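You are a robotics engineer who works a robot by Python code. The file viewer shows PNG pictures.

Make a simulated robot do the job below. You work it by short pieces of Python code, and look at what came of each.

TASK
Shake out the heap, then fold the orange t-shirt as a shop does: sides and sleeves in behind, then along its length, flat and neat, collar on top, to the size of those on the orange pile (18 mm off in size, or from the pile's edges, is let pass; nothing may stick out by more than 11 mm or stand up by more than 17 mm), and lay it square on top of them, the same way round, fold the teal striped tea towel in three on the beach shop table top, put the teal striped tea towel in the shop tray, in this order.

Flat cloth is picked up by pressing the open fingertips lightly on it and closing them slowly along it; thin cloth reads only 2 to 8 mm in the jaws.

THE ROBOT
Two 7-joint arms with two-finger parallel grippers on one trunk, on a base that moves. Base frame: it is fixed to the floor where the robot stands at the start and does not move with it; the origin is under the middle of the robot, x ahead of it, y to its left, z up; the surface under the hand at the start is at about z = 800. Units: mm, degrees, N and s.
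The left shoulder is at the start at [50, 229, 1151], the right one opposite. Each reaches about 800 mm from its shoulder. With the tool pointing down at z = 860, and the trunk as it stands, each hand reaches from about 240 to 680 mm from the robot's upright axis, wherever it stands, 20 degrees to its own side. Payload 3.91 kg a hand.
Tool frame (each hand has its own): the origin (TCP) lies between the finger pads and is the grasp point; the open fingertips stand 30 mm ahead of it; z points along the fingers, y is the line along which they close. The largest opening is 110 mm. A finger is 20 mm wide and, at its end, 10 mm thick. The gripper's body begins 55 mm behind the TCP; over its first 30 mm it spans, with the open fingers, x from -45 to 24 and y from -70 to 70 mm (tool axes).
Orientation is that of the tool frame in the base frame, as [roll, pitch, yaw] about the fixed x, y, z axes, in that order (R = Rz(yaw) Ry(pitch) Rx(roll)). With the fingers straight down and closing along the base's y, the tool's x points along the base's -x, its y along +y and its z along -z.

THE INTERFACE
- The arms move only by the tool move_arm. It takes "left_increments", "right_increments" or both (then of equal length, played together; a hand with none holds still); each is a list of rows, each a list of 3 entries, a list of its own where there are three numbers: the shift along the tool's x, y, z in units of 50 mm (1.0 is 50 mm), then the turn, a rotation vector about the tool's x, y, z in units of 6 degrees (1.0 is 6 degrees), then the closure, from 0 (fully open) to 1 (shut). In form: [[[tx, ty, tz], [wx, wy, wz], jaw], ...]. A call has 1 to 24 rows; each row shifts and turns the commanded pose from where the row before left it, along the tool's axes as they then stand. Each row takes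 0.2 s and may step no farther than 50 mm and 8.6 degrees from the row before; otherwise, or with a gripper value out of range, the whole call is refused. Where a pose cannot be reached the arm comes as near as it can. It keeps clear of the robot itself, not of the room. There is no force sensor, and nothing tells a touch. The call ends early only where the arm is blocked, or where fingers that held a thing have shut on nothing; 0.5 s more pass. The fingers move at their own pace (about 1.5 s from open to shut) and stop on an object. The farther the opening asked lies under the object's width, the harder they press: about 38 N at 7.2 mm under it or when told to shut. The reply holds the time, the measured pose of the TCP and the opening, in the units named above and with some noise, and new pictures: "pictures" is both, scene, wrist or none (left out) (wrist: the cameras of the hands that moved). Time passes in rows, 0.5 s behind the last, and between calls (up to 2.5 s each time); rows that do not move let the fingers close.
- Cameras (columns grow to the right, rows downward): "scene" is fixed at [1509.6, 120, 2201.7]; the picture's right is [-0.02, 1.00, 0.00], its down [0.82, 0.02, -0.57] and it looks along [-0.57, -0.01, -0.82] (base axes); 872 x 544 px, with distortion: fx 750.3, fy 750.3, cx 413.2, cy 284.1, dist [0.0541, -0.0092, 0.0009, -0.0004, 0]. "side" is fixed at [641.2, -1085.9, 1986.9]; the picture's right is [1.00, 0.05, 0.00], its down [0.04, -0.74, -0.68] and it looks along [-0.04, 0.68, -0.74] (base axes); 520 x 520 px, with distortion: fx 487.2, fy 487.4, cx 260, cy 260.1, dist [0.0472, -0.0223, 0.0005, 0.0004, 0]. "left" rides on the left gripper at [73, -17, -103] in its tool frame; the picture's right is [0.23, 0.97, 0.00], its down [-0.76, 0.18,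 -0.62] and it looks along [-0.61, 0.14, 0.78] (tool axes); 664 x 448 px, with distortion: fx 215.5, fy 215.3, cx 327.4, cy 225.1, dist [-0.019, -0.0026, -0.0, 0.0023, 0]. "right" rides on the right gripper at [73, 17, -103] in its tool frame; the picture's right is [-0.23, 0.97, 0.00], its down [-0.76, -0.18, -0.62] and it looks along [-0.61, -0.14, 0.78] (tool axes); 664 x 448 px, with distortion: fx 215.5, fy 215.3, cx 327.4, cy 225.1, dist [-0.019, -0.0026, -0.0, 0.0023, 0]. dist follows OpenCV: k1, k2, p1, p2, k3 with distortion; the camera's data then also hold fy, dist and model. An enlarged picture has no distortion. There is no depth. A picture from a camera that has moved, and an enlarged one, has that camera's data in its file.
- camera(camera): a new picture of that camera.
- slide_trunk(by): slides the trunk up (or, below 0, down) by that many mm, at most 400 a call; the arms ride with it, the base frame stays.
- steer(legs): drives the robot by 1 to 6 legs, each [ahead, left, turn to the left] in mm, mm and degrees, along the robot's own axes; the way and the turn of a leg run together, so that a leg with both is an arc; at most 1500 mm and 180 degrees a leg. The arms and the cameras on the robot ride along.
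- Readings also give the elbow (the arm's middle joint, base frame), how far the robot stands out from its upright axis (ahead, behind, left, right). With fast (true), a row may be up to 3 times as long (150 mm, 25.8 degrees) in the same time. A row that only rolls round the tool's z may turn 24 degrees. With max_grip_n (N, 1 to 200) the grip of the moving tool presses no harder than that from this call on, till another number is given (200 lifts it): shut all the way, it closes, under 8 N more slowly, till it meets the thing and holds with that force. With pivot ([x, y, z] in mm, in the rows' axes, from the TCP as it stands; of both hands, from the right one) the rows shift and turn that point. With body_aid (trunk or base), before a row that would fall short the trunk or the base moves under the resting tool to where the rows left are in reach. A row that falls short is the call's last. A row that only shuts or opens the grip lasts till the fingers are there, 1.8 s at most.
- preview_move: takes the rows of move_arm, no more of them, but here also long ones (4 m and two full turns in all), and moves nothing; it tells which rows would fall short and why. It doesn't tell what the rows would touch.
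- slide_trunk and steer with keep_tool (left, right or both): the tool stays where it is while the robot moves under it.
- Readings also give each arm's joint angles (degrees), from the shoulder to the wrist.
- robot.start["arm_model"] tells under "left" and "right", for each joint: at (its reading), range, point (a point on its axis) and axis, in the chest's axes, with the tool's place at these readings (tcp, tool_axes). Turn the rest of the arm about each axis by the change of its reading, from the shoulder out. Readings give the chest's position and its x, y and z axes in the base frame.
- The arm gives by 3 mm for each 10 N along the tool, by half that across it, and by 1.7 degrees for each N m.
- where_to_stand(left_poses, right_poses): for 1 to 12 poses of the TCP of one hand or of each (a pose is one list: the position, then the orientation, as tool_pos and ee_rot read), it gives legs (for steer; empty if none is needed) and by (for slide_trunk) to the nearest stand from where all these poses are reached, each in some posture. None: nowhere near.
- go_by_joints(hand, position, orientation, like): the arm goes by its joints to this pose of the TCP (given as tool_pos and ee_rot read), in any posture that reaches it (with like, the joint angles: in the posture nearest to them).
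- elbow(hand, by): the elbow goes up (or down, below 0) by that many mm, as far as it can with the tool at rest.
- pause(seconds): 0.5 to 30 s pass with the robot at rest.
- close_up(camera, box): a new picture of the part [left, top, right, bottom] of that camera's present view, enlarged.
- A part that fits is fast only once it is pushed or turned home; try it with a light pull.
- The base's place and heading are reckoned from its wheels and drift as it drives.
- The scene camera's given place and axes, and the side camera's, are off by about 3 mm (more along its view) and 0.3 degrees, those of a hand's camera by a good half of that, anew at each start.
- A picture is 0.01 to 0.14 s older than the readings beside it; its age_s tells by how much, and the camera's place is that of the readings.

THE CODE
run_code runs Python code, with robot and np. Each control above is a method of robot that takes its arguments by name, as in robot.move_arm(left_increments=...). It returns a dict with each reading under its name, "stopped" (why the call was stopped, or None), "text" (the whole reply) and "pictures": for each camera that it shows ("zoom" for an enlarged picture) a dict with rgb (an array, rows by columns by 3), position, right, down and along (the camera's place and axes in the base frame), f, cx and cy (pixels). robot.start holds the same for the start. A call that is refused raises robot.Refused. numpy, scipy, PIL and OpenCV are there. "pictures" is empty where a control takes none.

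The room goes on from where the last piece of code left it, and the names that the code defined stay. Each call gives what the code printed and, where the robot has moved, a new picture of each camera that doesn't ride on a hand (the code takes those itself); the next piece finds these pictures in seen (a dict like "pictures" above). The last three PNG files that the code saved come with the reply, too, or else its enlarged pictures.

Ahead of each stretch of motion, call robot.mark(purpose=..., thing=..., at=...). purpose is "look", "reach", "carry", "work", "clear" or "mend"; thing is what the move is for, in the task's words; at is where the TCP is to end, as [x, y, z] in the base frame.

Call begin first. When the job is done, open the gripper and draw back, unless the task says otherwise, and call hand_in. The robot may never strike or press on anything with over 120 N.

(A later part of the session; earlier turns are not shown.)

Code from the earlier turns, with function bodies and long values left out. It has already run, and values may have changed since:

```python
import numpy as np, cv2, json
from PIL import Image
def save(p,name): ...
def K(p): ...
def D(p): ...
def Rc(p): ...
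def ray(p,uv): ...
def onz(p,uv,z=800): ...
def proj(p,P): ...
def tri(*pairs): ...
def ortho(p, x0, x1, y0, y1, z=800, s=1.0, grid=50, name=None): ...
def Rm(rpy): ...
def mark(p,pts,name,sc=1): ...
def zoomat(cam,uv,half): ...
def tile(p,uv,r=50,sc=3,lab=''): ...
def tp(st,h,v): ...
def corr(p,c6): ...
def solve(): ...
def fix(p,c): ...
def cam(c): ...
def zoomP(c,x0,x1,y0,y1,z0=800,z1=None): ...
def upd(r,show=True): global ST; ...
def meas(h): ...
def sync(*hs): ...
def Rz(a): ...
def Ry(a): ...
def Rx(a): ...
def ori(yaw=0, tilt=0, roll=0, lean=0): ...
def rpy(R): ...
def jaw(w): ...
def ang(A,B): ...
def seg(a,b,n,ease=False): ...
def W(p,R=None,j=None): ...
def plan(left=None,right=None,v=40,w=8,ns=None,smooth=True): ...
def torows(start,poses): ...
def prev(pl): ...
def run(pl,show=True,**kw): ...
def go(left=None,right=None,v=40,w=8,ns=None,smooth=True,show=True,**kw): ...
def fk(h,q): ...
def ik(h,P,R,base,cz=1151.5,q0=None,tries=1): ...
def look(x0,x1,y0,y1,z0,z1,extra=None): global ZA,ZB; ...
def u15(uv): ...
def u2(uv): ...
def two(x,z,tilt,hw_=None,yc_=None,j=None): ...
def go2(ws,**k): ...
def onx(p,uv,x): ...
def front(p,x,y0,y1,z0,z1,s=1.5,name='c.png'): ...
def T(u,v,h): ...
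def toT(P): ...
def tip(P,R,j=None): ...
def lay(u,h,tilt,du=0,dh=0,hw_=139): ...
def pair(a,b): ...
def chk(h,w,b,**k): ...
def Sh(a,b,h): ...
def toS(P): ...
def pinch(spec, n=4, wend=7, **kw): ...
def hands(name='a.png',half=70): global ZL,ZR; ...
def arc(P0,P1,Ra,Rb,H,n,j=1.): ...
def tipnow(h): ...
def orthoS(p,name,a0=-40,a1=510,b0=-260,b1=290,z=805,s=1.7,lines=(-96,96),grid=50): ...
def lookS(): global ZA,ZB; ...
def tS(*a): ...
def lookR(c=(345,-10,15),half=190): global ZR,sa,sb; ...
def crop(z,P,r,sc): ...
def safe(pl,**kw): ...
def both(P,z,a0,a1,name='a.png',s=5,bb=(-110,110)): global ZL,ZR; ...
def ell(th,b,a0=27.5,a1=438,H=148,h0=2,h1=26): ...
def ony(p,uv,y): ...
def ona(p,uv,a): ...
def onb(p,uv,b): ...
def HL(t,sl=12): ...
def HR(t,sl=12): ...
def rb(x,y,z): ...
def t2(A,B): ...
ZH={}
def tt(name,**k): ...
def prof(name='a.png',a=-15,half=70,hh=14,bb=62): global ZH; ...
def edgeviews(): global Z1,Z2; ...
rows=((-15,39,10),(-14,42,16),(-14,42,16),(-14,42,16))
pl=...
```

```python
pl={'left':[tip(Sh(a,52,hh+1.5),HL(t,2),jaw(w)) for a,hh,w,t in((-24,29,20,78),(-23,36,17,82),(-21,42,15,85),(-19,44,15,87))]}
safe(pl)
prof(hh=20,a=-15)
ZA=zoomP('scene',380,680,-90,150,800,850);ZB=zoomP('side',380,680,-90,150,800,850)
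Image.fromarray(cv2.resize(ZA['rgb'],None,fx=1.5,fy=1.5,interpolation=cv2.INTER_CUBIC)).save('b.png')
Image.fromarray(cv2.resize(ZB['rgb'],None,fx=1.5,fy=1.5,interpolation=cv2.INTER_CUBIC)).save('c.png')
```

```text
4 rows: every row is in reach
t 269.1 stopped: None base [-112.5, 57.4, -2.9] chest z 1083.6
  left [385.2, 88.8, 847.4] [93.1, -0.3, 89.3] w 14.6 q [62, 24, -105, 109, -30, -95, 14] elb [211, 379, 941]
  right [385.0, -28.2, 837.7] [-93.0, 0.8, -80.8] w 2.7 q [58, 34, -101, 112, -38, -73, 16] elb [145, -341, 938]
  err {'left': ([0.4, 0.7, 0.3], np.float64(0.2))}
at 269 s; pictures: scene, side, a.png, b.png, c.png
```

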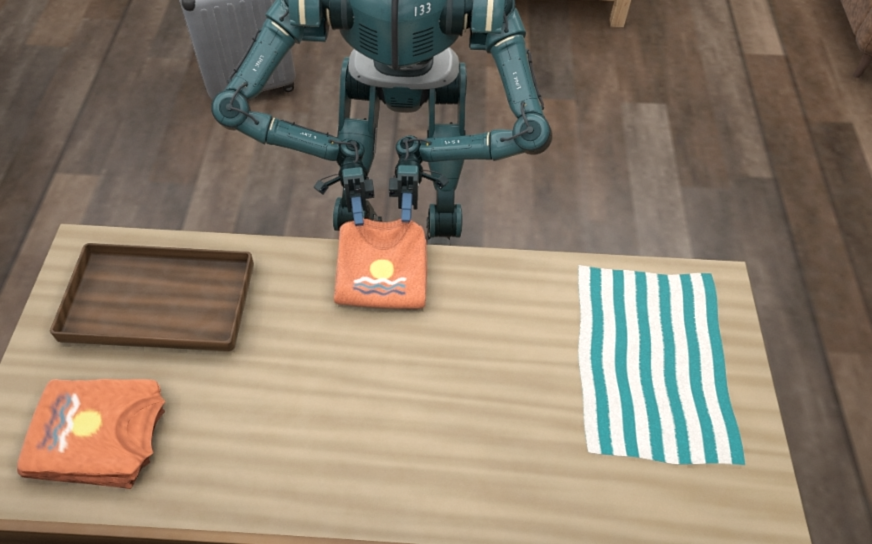

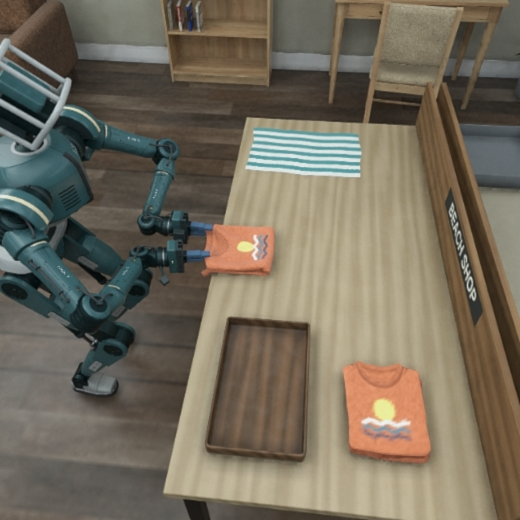

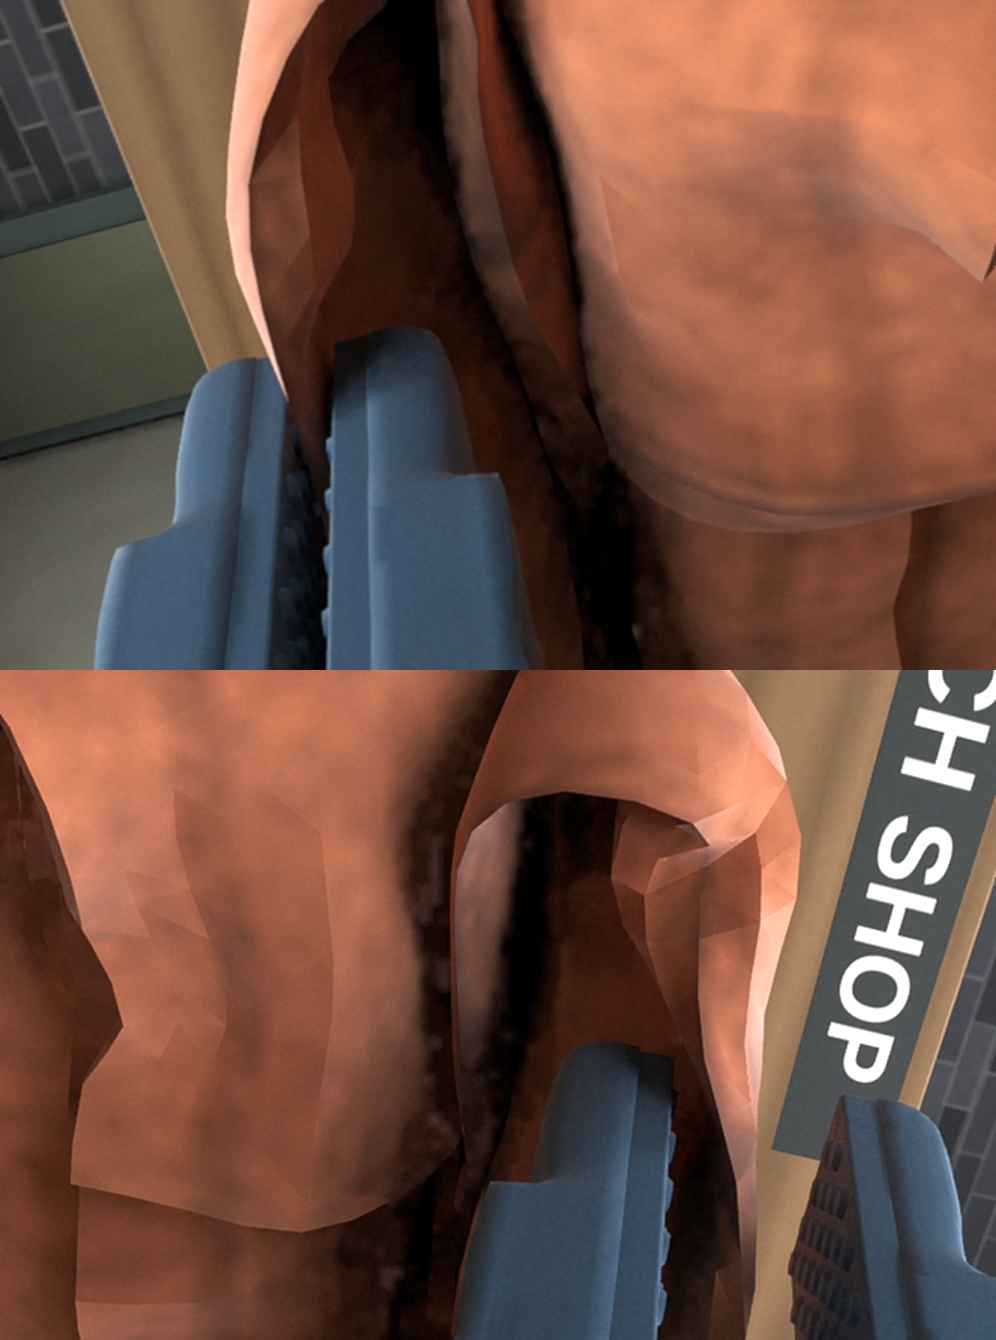

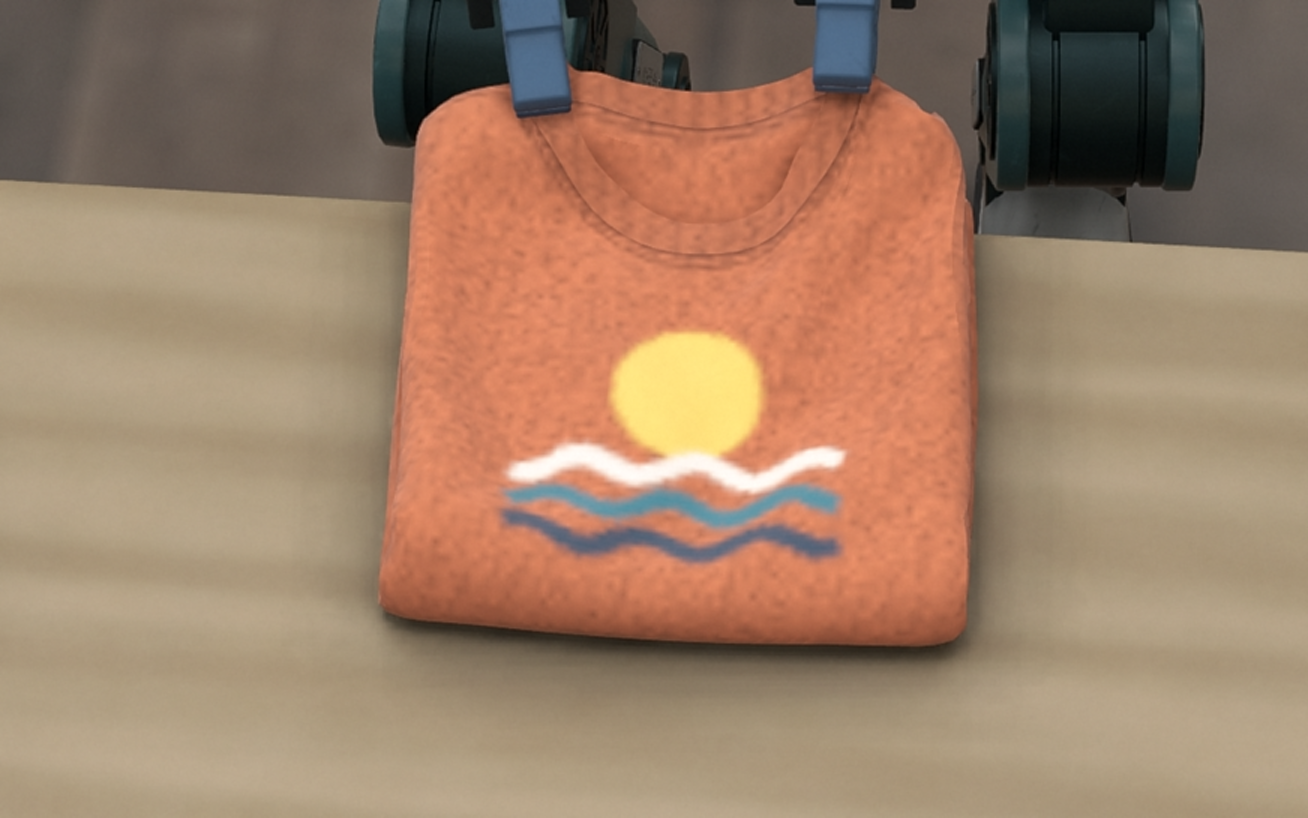

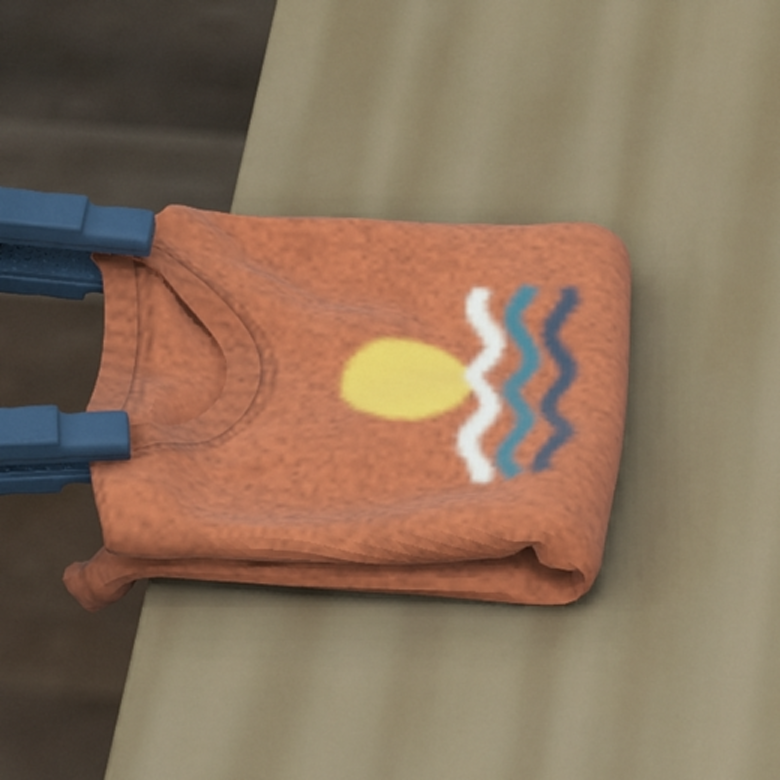

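```python
def meas_fold(show=True):
    global ZA,ZB
    ZA=zoomP('scene',380,680,-90,150,800,850);ZB=zoomP('side',380,680,-90,150,800,850)
    out={}
    for n,Z in(('A',ZA),('B',ZB)):
        im=Z['rgb'].astype(float);m=(im[...,0]>150)&(im[...,1]/im[...,0]>.78)&(im[...,2]/im[...,0]<.58)
        k,lab,st,cen=cv2.connectedComponentsWithStats(m.astype(np.uint8));i=1+np.argmax(st[1:,4]);out[n]=cen[i]
    X,e=tri((ZA,out['A']),(ZB,out['B']));sun=toS(X)
    _,raw=orthoS(ZB,None,100,260,-110,120,814,4,(),50);r=raw.astype(float);m=(r[...,0]/(r[...,1]+1)>1.4)
    f=[round(100+np.where(m[:,int((b+110)*4)])[0].max()/4,1) for b in(-70,-30,10,50,85)]
    print('sun centre',sun,e,'fold a',f,'sun-to-fold',round(f[2]-sun[0],1),'L~',round(f[2]-sun[0]+138.5,1))
    if show:
        Image.fromarray(cv2.resize(ZA['rgb'],None,fx=1.5,fy=1.5,interpolation=cv2.INTER_CUBIC)).save('b.png')
        Image.fromarray(cv2.resize(ZB['rgb'],None,fx=1.5,fy=1.5,interpolation=cv2.INTER_CUBIC)).save('c.png')
meas_fold(False)
robot.mark(purpose="work",thing="orange t-shirt (draw the top half level with the hem)",at=(Sh(-55,52,30)-[30,0,0]).round().tolist())
pl={'left':[tip(Sh(-19,52,hh+1.5),HL(87,2),jaw(w) if w else 1.) for hh,w in((41,9),(39,None),(38,None),(38,None),(38,None))]}
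safe(pl,max_grip_n=15,show=False)
pl={'left':[tip(Sh(a,52,hh+1.5),HL(87,2),1.) for a,hh in((-21,46),(-27,52),(-33,54))],
    'right':[tip(Sh(a+3.5,-59,hh),HR(87),1.) for a,hh in((-21,45),(-27,52),(-33,54))]}
safe(pl)
meas_fold();hands('a.png',100)
```

```text
code102:6: RuntimeWarning: divide by zero encountered in divide
  im=Z['rgb'].astype(float);m=(im[...,0]>150)&(im[...,1]/im[...,0]>.78)&(im[...,2]/im[...,0]<.58)
code102:6: RuntimeWarning: invalid value encountered in divide
  im=Z['rgb'].astype(float);m=(im[...,0]>150)&(im[...,1]/im[...,0]>.78)&(im[...,2]/im[...,0]<.58)
sun centre [95.2  2.9 24. ] [0.7, 0.7] fold a [np.float64(187.2), np.float64(189.5), np.float64(190.0), np.float64(187.8), np.float64(185.5)] sun-to-fold 94.8 L~ 233.3
5 rows: every row is in reach
3 rows: every row is in reach
t 271.5 stopped: None base [-112.5, 57.4, -2.9] chest z 1083.6
  left [371.1, 89.4, 857.4] [93.0, 0.1, 89.3] w 2.7 q [61, 24, -104, 113, -30, -97, 12] elb [209, 382, 940]
  right [370.9, -27.5, 855.4] [-93.0, 0.8, -80.8] w 2.7 q [58, 35, -100, 117, -37, -76, 13] elb [143, -346, 941]
  err {'left': ([0.3, 0.6, 0.3], np.float64(0.2)), 'right': ([1.2, 0.0, -0.1], np.float64(0.3))}
sun centre [83.5  2.7 27.6] [0.5, 0.5] fold a [np.float64(184.5), np.float64(187.2), np.float64(187.0), np.float64(184.0), np.float64(181.2)] sun-to-fold 103.5 L~ 242.0
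at 272 s; pictures: scene, side, b.png, c.png, a.png
```

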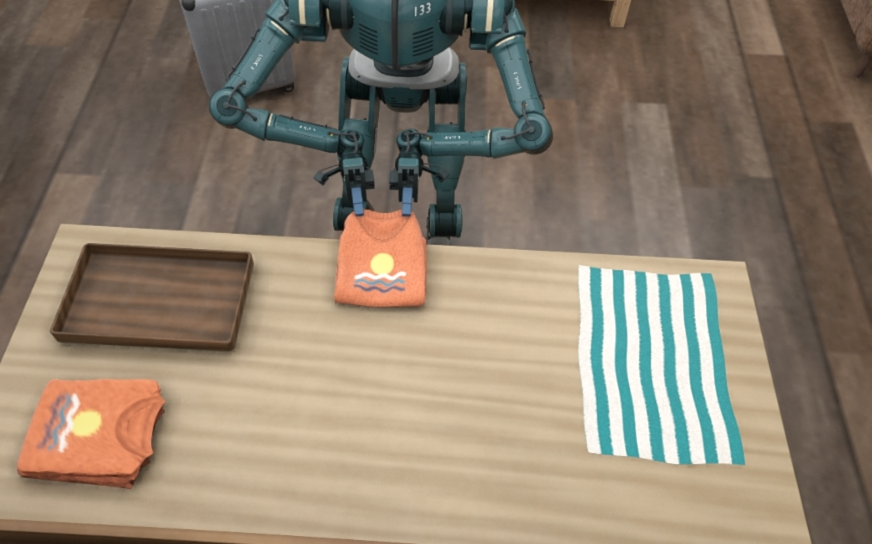

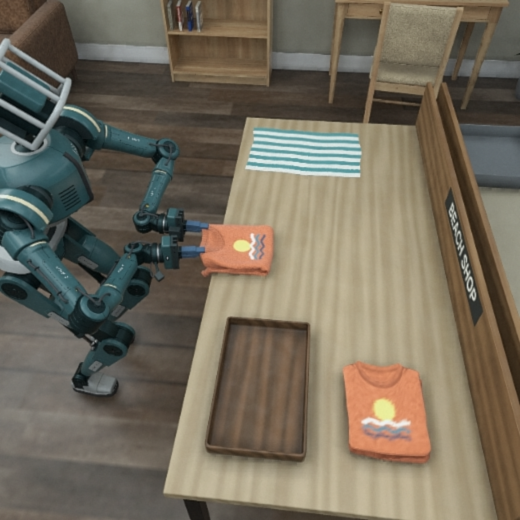

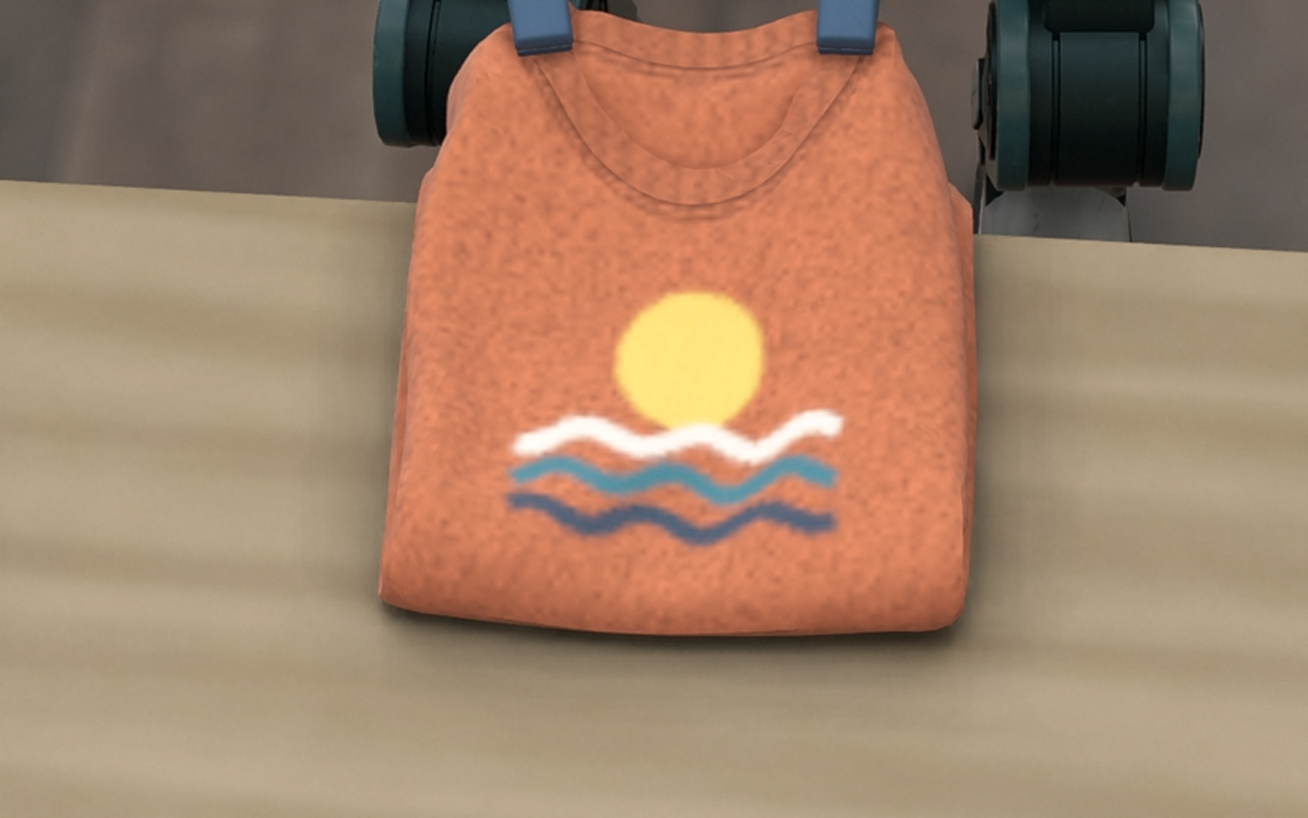

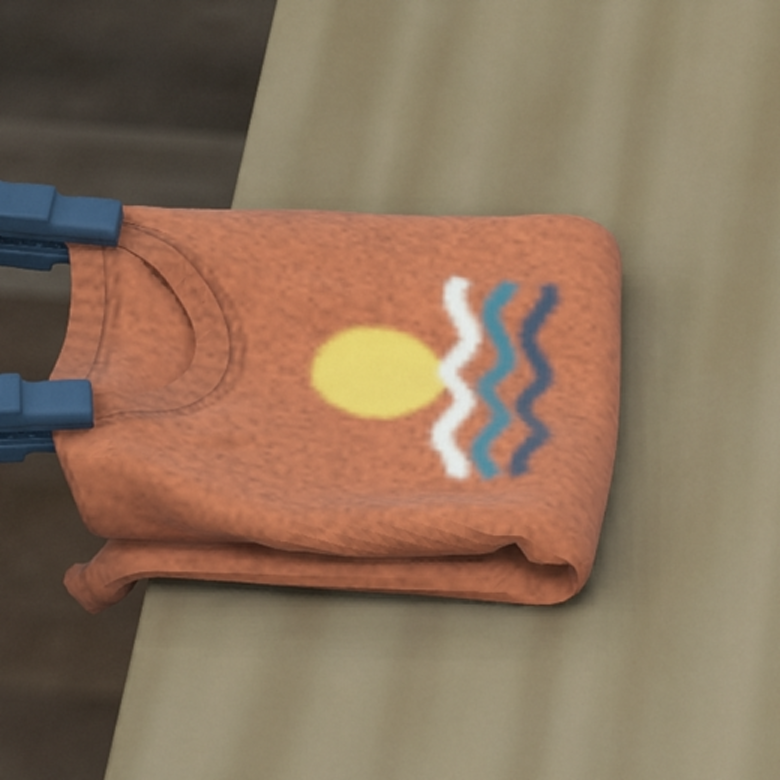

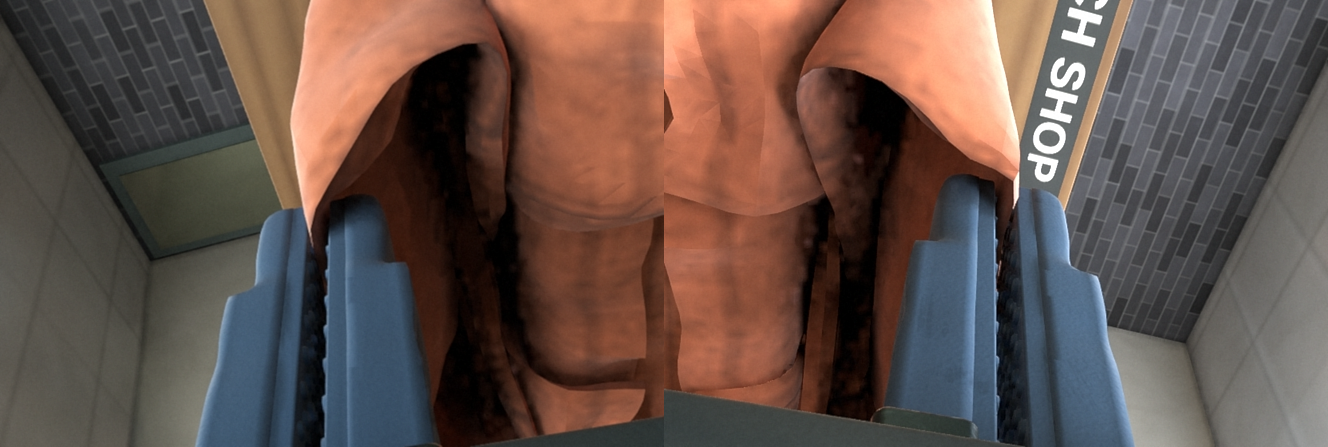

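```python
rows=((-41,53),(-50,50),(-57,44),(-60,36),(-60,29))
pl={'left':[tip(Sh(a,52,hh+1.5),HL(87,2),1.) for a,hh in rows],
    'right':[tip(Sh(a+2,-59,hh),HR(87),1.) for a,hh in rows]}
safe(pl)
def meas_fold(show=True):
    global ZA,ZB
    ZA=zoomP('scene',335,660,-90,150,790,850);ZB=zoomP('side',335,660,-90,150,780,850)
    out={}
    for n,Z in(('A',ZA),('B',ZB)):
        im=Z['rgb'].astype(float)+1;m=(im[...,0]>150)&(im[...,1]/im[...,0]>.78)&(im[...,2]/im[...,0]<.58)
        k,lab,st,cen=cv2.connectedComponentsWithStats(m.astype(np.uint8));i=1+np.argmax(st[1:,4]);out[n]=cen[i]
    X,e=tri((ZA,out['A']),(ZB,out['B']));sun=toS(X)
    _,raw=orthoS(ZB,None,100,260,-110,120,814,4,(),50);r=raw.astype(float);m=(r[...,0]/(r[...,1]+1)>1.4)
    f=[float(round(100+np.where(m[:,int((b+110)*4)])[0].max()/4,1)) for b in(-70,-30,10,50,85)]
    print('sun centre',sun,e,'fold a',f,'sun-to-fold',round(f[2]-sun[0],1),'L~',round(f[2]-sun[0]+138.5,1))
    if show:
        Image.fromarray(cv2.resize(ZA['rgb'],None,fx=1.5,fy=1.5,interpolation=cv2.INTER_CUBIC)).save('b.png')
        Image.fromarray(cv2.resize(ZB['rgb'],None,fx=1.8,fy=1.8,interpolation=cv2.INTER_CUBIC)).save('c.png')
meas_fold();prof(a=-35,hh=0,half=110)
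```

```text
5 rows: every row is in reach
t 273.1 stopped: None base [-112.5, 57.4, -2.9] chest z 1084.7
  left [343.8, 89.9, 832.3] [93.0, 0.1, 89.3] w 2.7 q [58, 23, -108, 113, -34, -100, 14] elb [200, 378, 924]
  right [342.3, -25.8, 829.7] [-93.0, 0.8, -80.8] w 2.7 q [53, 35, -103, 117, -43, -78, 14] elb [131, -344, 923]
  err {'left': ([-0.1, -0.1, 0.2], np.float64(0.2)), 'right': ([1.1, 0.4, -0.8], np.float64(0.3))}
sun centre [60.2  1.3 25.4] [0.5, 0.5] fold a [171.0, 171.5, 170.5, 167.8, 164.5] sun-to-fold 110.3 L~ 248.8
at 274 s; pictures: scene, side, b.png, c.png, a.png
```

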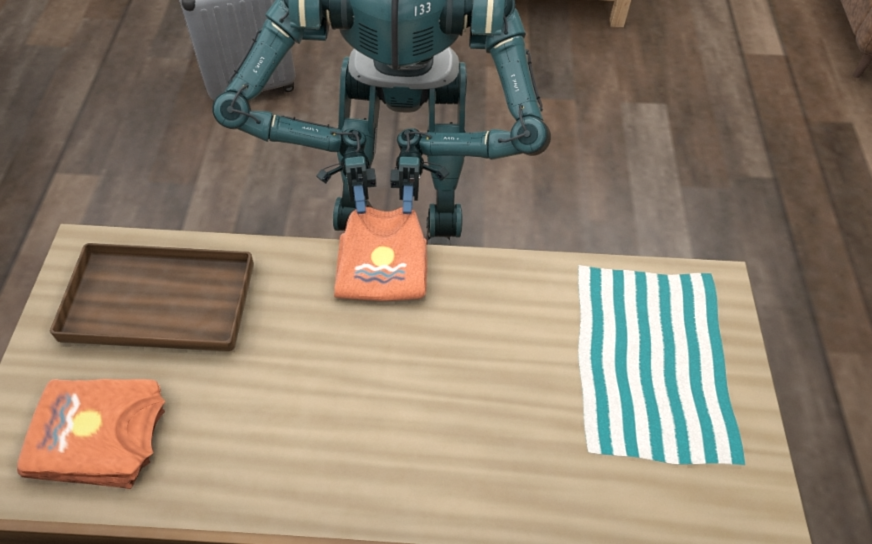

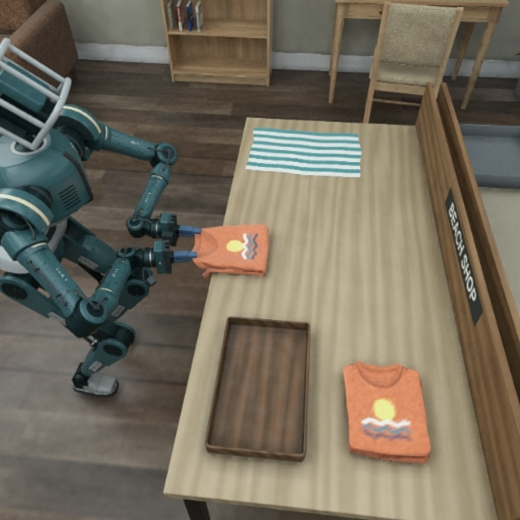

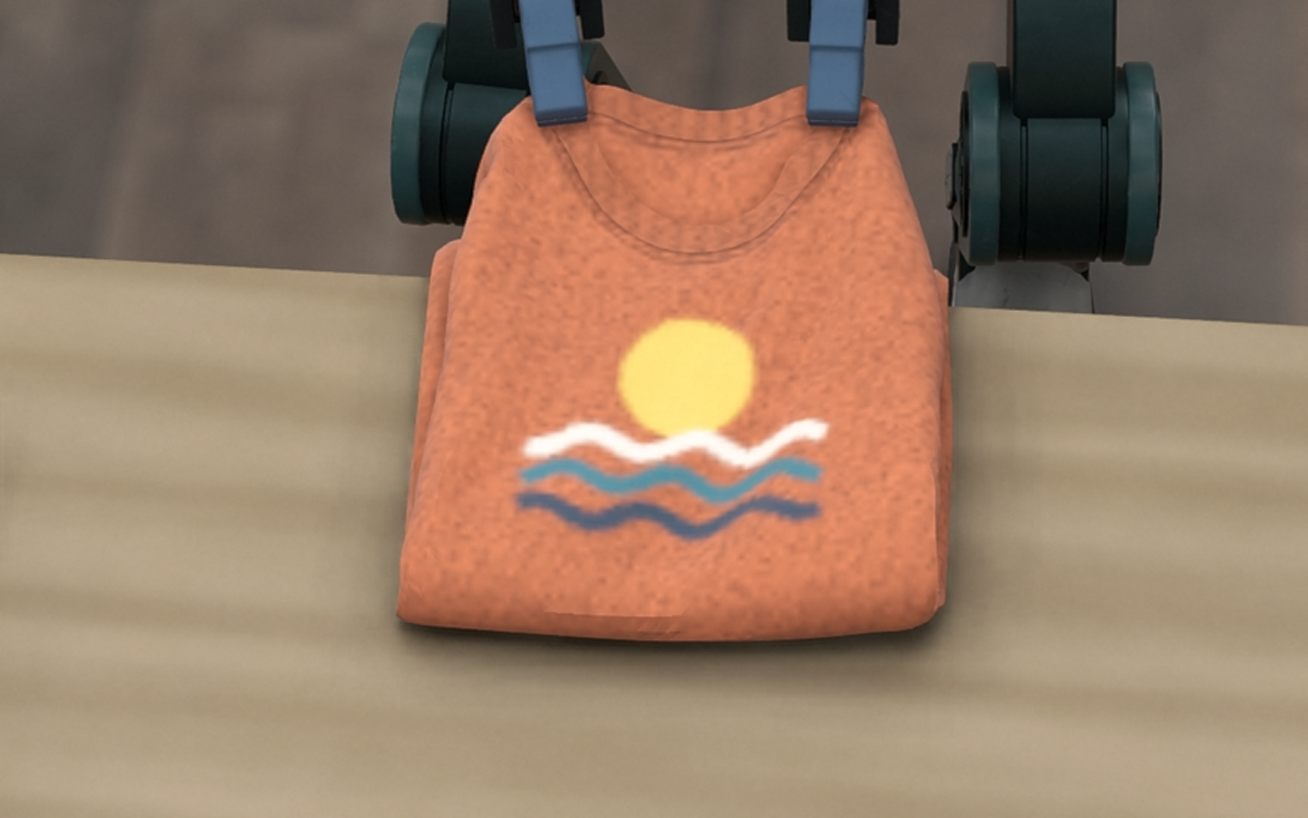

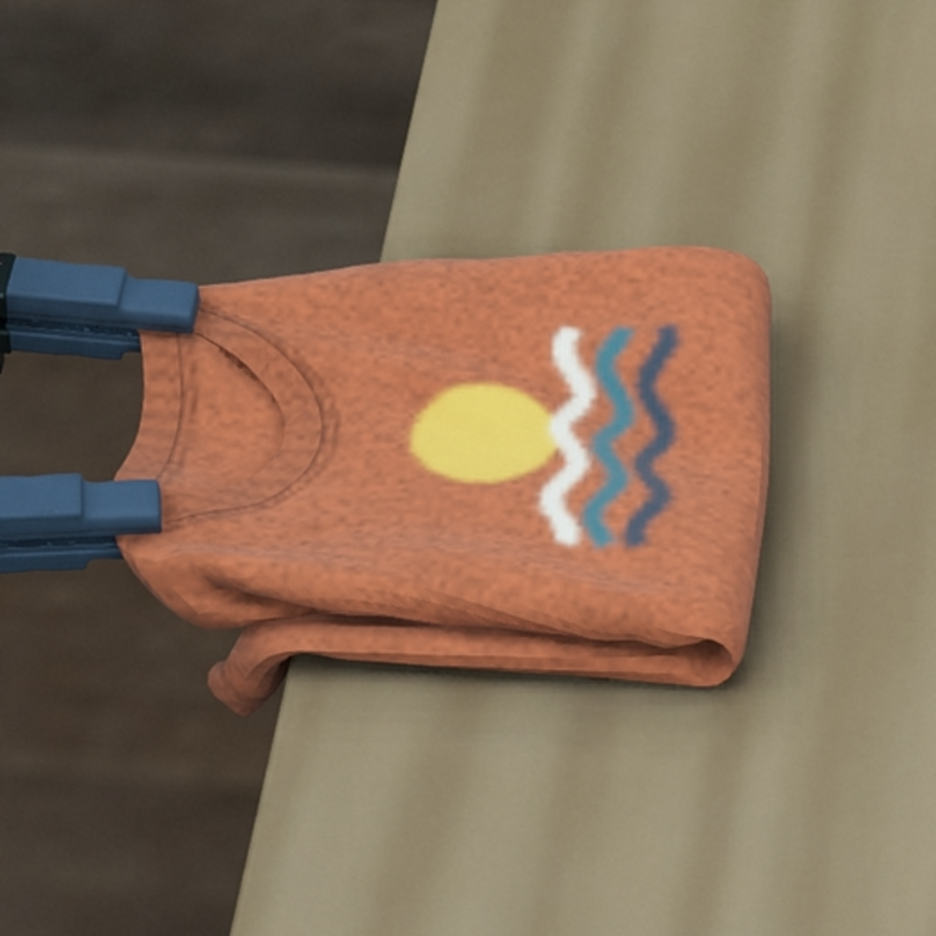

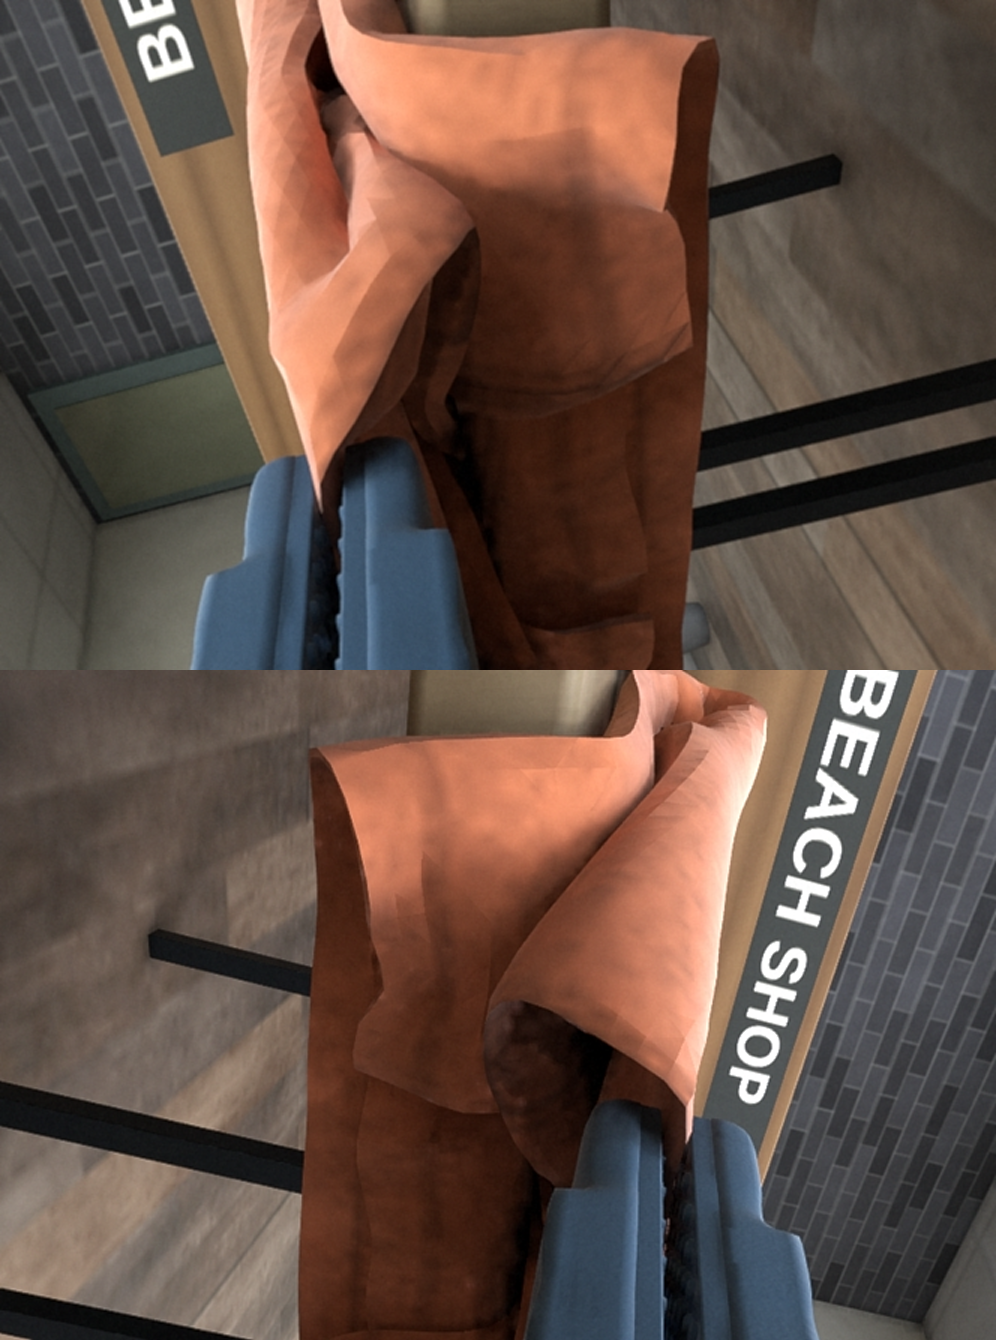

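```python
X,e=tri((ZH['right'],u15((712,40))),(ZB,np.array([243,714])/1.8));print('R hem corner',toS(X),e)
robot.mark(purpose="reach",thing="orange t-shirt (press near the fold to slide it back)",at=(Sh(122,62,12)+[-16,0,25]).round().tolist())
pl={'left':[tip(Sh(a,b,hh),HL(t,sl),jaw(w)) for a,b,hh,t,sl,w in((-60,52,28,87,2,12),(-61,52,26,87,2,24),(-68,52,24,87,2,28),(-84,53,24,87,2,28),(-98,55,34,84,2,26),(-100,57,60,78,2,20),(-85,59,90,71,1,14),(-55,61,110,64,1,9),(-18,62,116,57,0,6),(22,62,110,50,0,6),(60,62,95,43,0,6),(92,62,74,37,0,6),(113,62,52,33,0,6),(121,62,33,33,0,6),(122,62,20,33,0,6),(122,62,13,33,0,6))]}
safe(pl)
meas_fold()
```

```text
R hem corner [-22.4 -94.8 -37.9] [1.1, 1.1]
16 rows: every row is in reach
t 277.3 stopped: None base [-112.5, 57.5, -2.9] chest z 1084.4
  left [540.3, 91.9, 842.7] [146.6, 0.1, 87.6] w 5.8 q [68, 13, -68, 68, 38, -75, -38] elb [240, 323, 976]
  right [342.0, -25.8, 830.7] [-93.0, 0.8, -80.8] w 2.7 q [54, 35, -104, 117, -42, -79, 15] elb [134, -344, 926]
  err {'left': ([0.5, -0.2, 4.5], np.float64(0.5))}
sun centre [61.8  2.1 23.6] [1.1, 1.1] fold a [171.5, 172.0, 170.2, 167.2, 164.2] sun-to-fold 108.4 L~ 246.9
at 278 s; pictures: scene, side, b.png, c.png
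```

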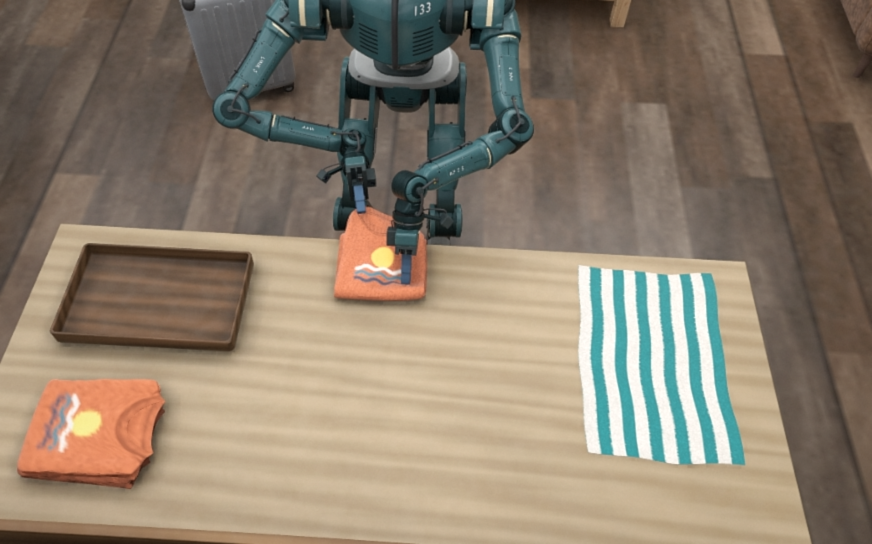

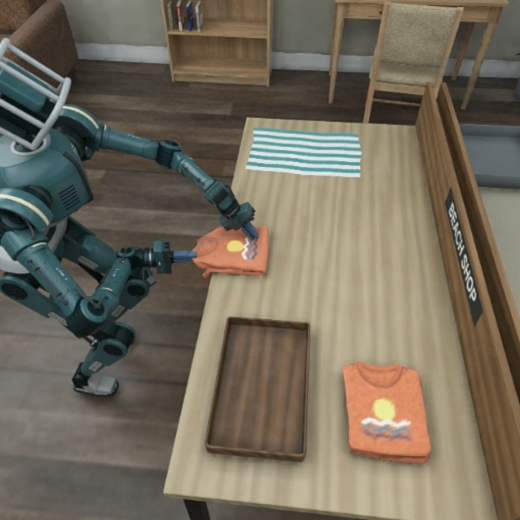

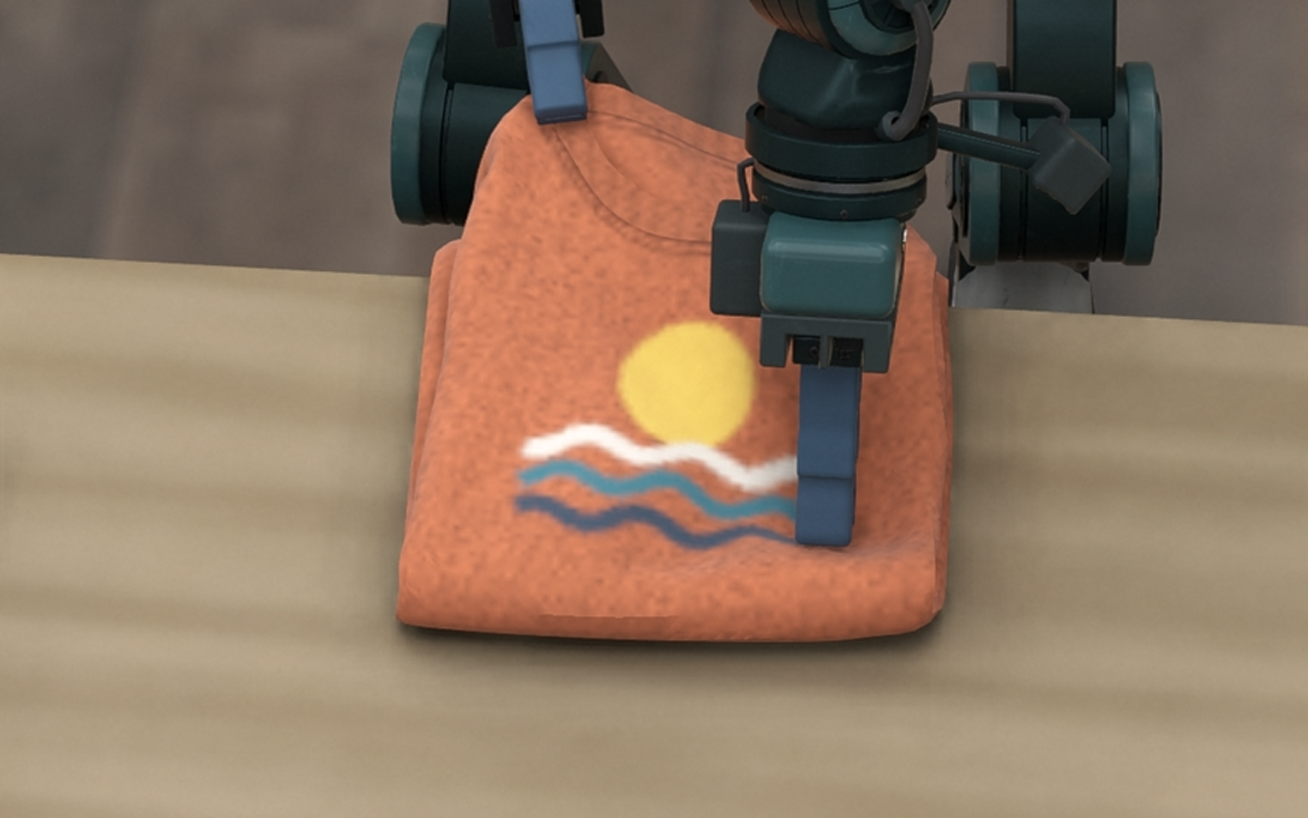

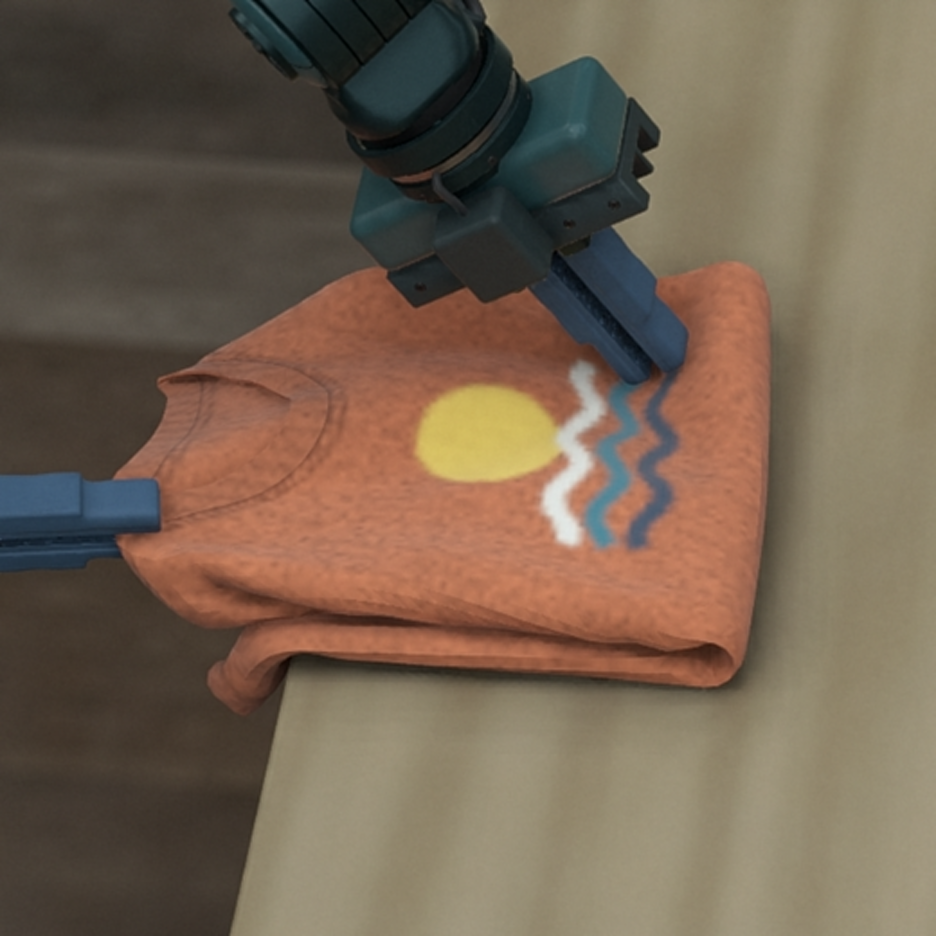

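```python
rows=((-58,-59,27,87,12,12),(-59,-59,25,87,12,24),(-66,-59,23,87,12,28),(-82,-60,23,87,12,28),(-96,-61,33,84,11,26),(-98,-62,60,78,10,20),(-84,-62,90,71,8,14),(-54,-62,110,64,6,9),(-17,-61,116,57,4,6),(23,-60,110,50,2,6),(61,-59,95,43,1,6),(93,-58,74,37,0,6),(114,-58,52,33,0,6),(122,-58,34,33,0,6),(123,-58,22,33,0,6),(123,-58,15,33,0,6))
pl={'right':[tip(Sh(a,b,hh),HR(t,sl),jaw(w)) for a,b,hh,t,sl,w in rows],'left':[tip(Sh(122,62,16),HL(33,0),jaw(6))]*len(rows)}
safe(pl)
meas_fold()
```

```text
16 rows: every row is in reach
t 281.9 stopped: None base [-112.5, 57.4, -2.9] chest z 1084.3
  left [540.1, 91.9, 843.4] [146.7, 0.0, 87.6] w 6.1 q [68, 13, -68, 68, 38, -75, -38] elb [240, 323, 977]
  right [537.0, -27.7, 841.6] [-146.9, 0.1, -92.5] w 5.8 q [72, 12, -75, 66, 43, -72, -36] elb [220, -234, 994]
  err {'right': ([1.7, 0.1, 1.4], np.float64(0.2)), 'left': ([0.3, -0.2, 2.2], np.float64(0.4))}
sun centre [55.3 -3.4  3.4] [2.7, 2.7] fold a [171.8, 171.2, 169.5, 167.2, 164.2] sun-to-fold 114.2 L~ 252.7
at 282 s; pictures: scene, side, b.png, c.png
```

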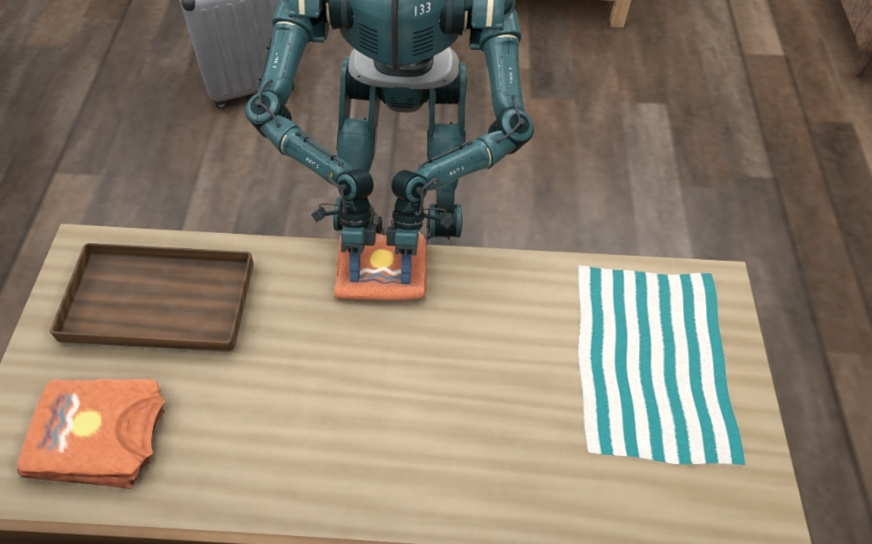

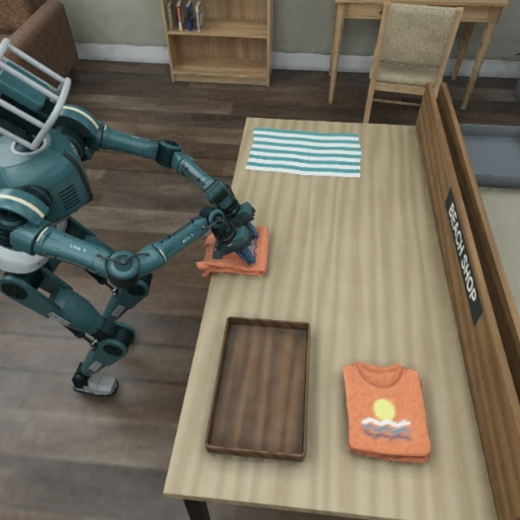

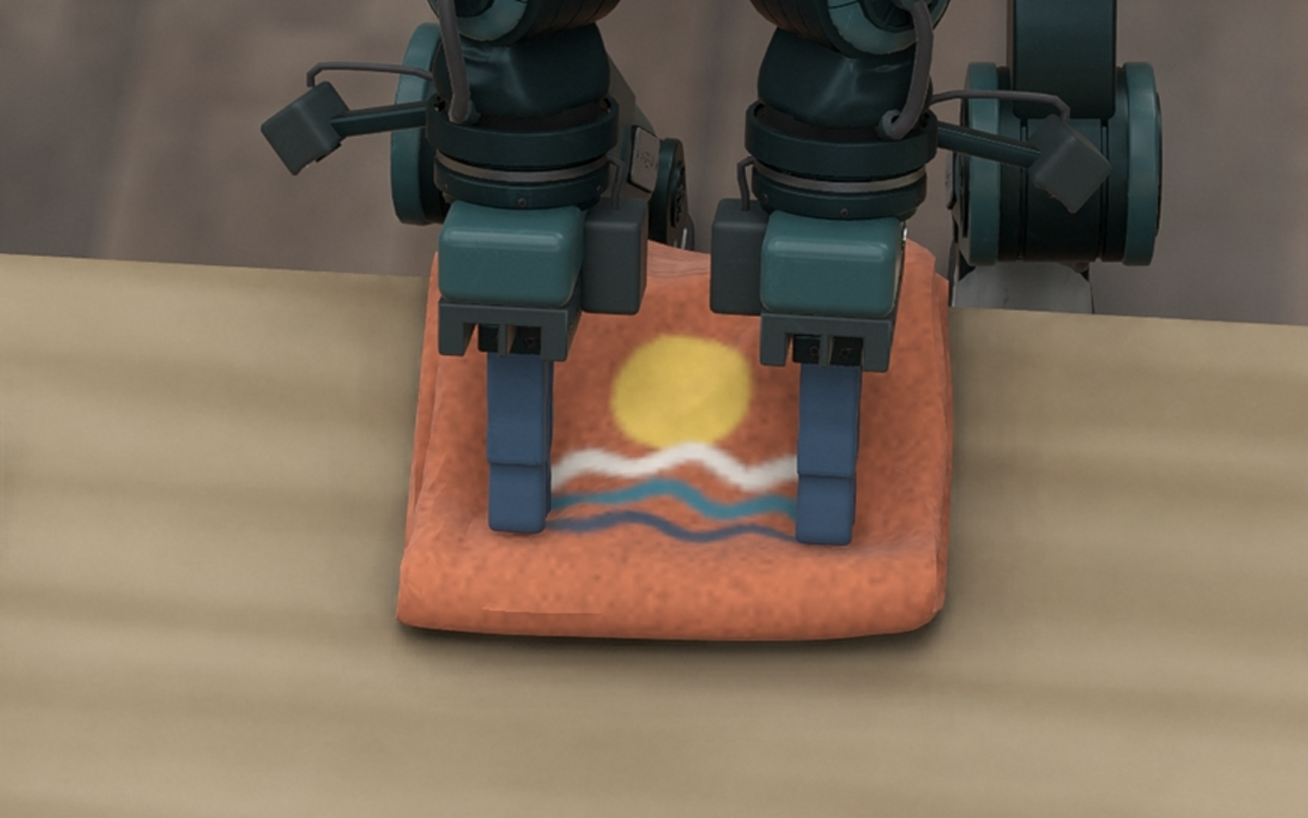

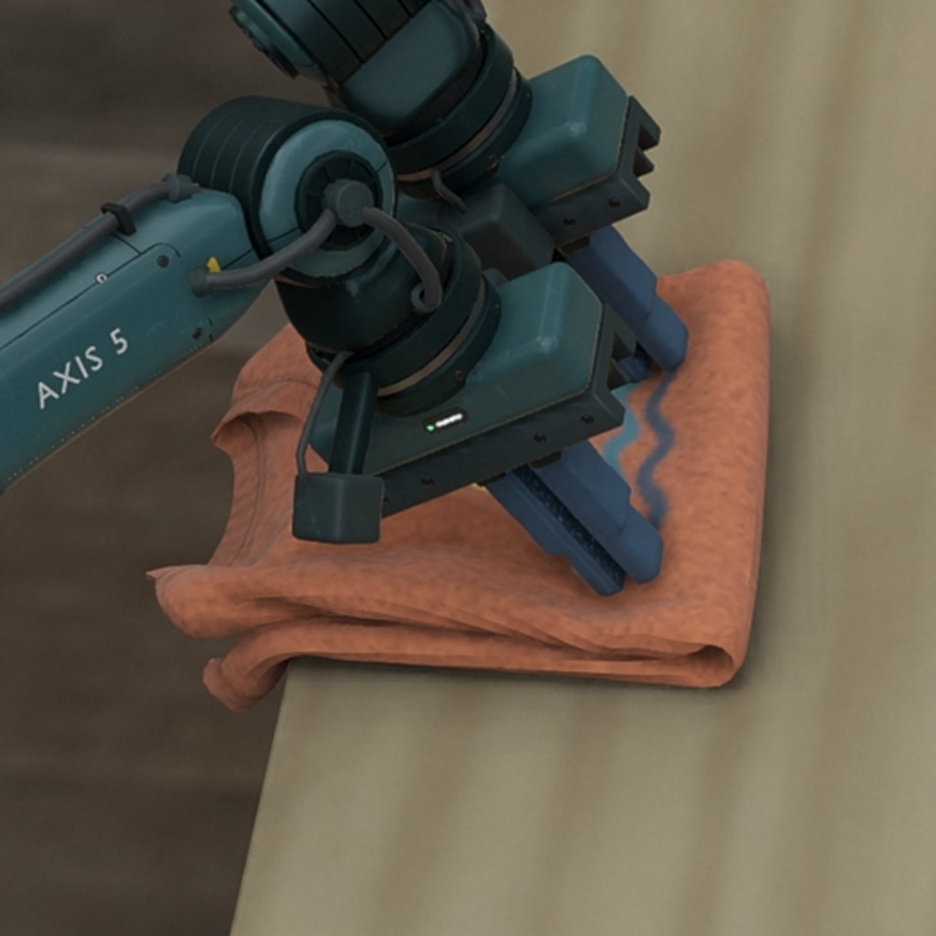

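```python
print([toS(tipnow(h)) for h in('left','right')])
robot.mark(purpose="work",thing="orange t-shirt (slide it back from the table edge)",at=(Sh(150,62,16)+[-16,0,25]).round().tolist())
pl={'left':[tip(Sh(122+d,62,16.3),HL(33,0),jaw(6)) for d in(4,11,18,25,29)],'right':[tip(Sh(123+d,-58,14.8),HR(33,0),jaw(6)) for d in(4,11,18,25,28)]}
safe(pl)
meas_fold();hands('a.png',200)
```

```text
[array([122.,  62.,  16.]), array([123., -58.,  15.])]
5 rows: every row is in reach
t 283.7 stopped: None base [-112.5, 57.4, -2.9] chest z 1084.3
  left [568.5, 90.7, 843.7] [146.8, 0.1, 87.5] w 6.1 q [70, 9, -67, 58, 40, -71, -43] elb [245, 300, 986]
  right [562.7, -28.5, 841.3] [-147.1, 0.1, -92.5] w 5.8 q [73, 8, -74, 56, 45, -68, -41] elb [225, -211, 1000]
  err {'left': ([-0.2, -0.1, 2.2], np.float64(0.2)), 'right': ([-0.6, 0.5, 1.3], np.float64(0.2))}
Traceback (most recent call last):
  File "code106", line 5, in <module>
    meas_fold();hands('a.png',200)
    ~~~~~~~~~^^
  File "code103", line 11, in meas_fold
    k,lab,st,cen=cv2.connectedComponentsWithStats(m.astype(np.uint8));i=1+np.argmax(st[1:,4]);out[n]=cen[i]
                                                                          ~~~~~~~~~^^^^^^^^^^
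ValueError: attempt to get argmax of an empty sequence
at 284 s; pictures: scene, side, 623_zoom.png, 624_zoom.png
```

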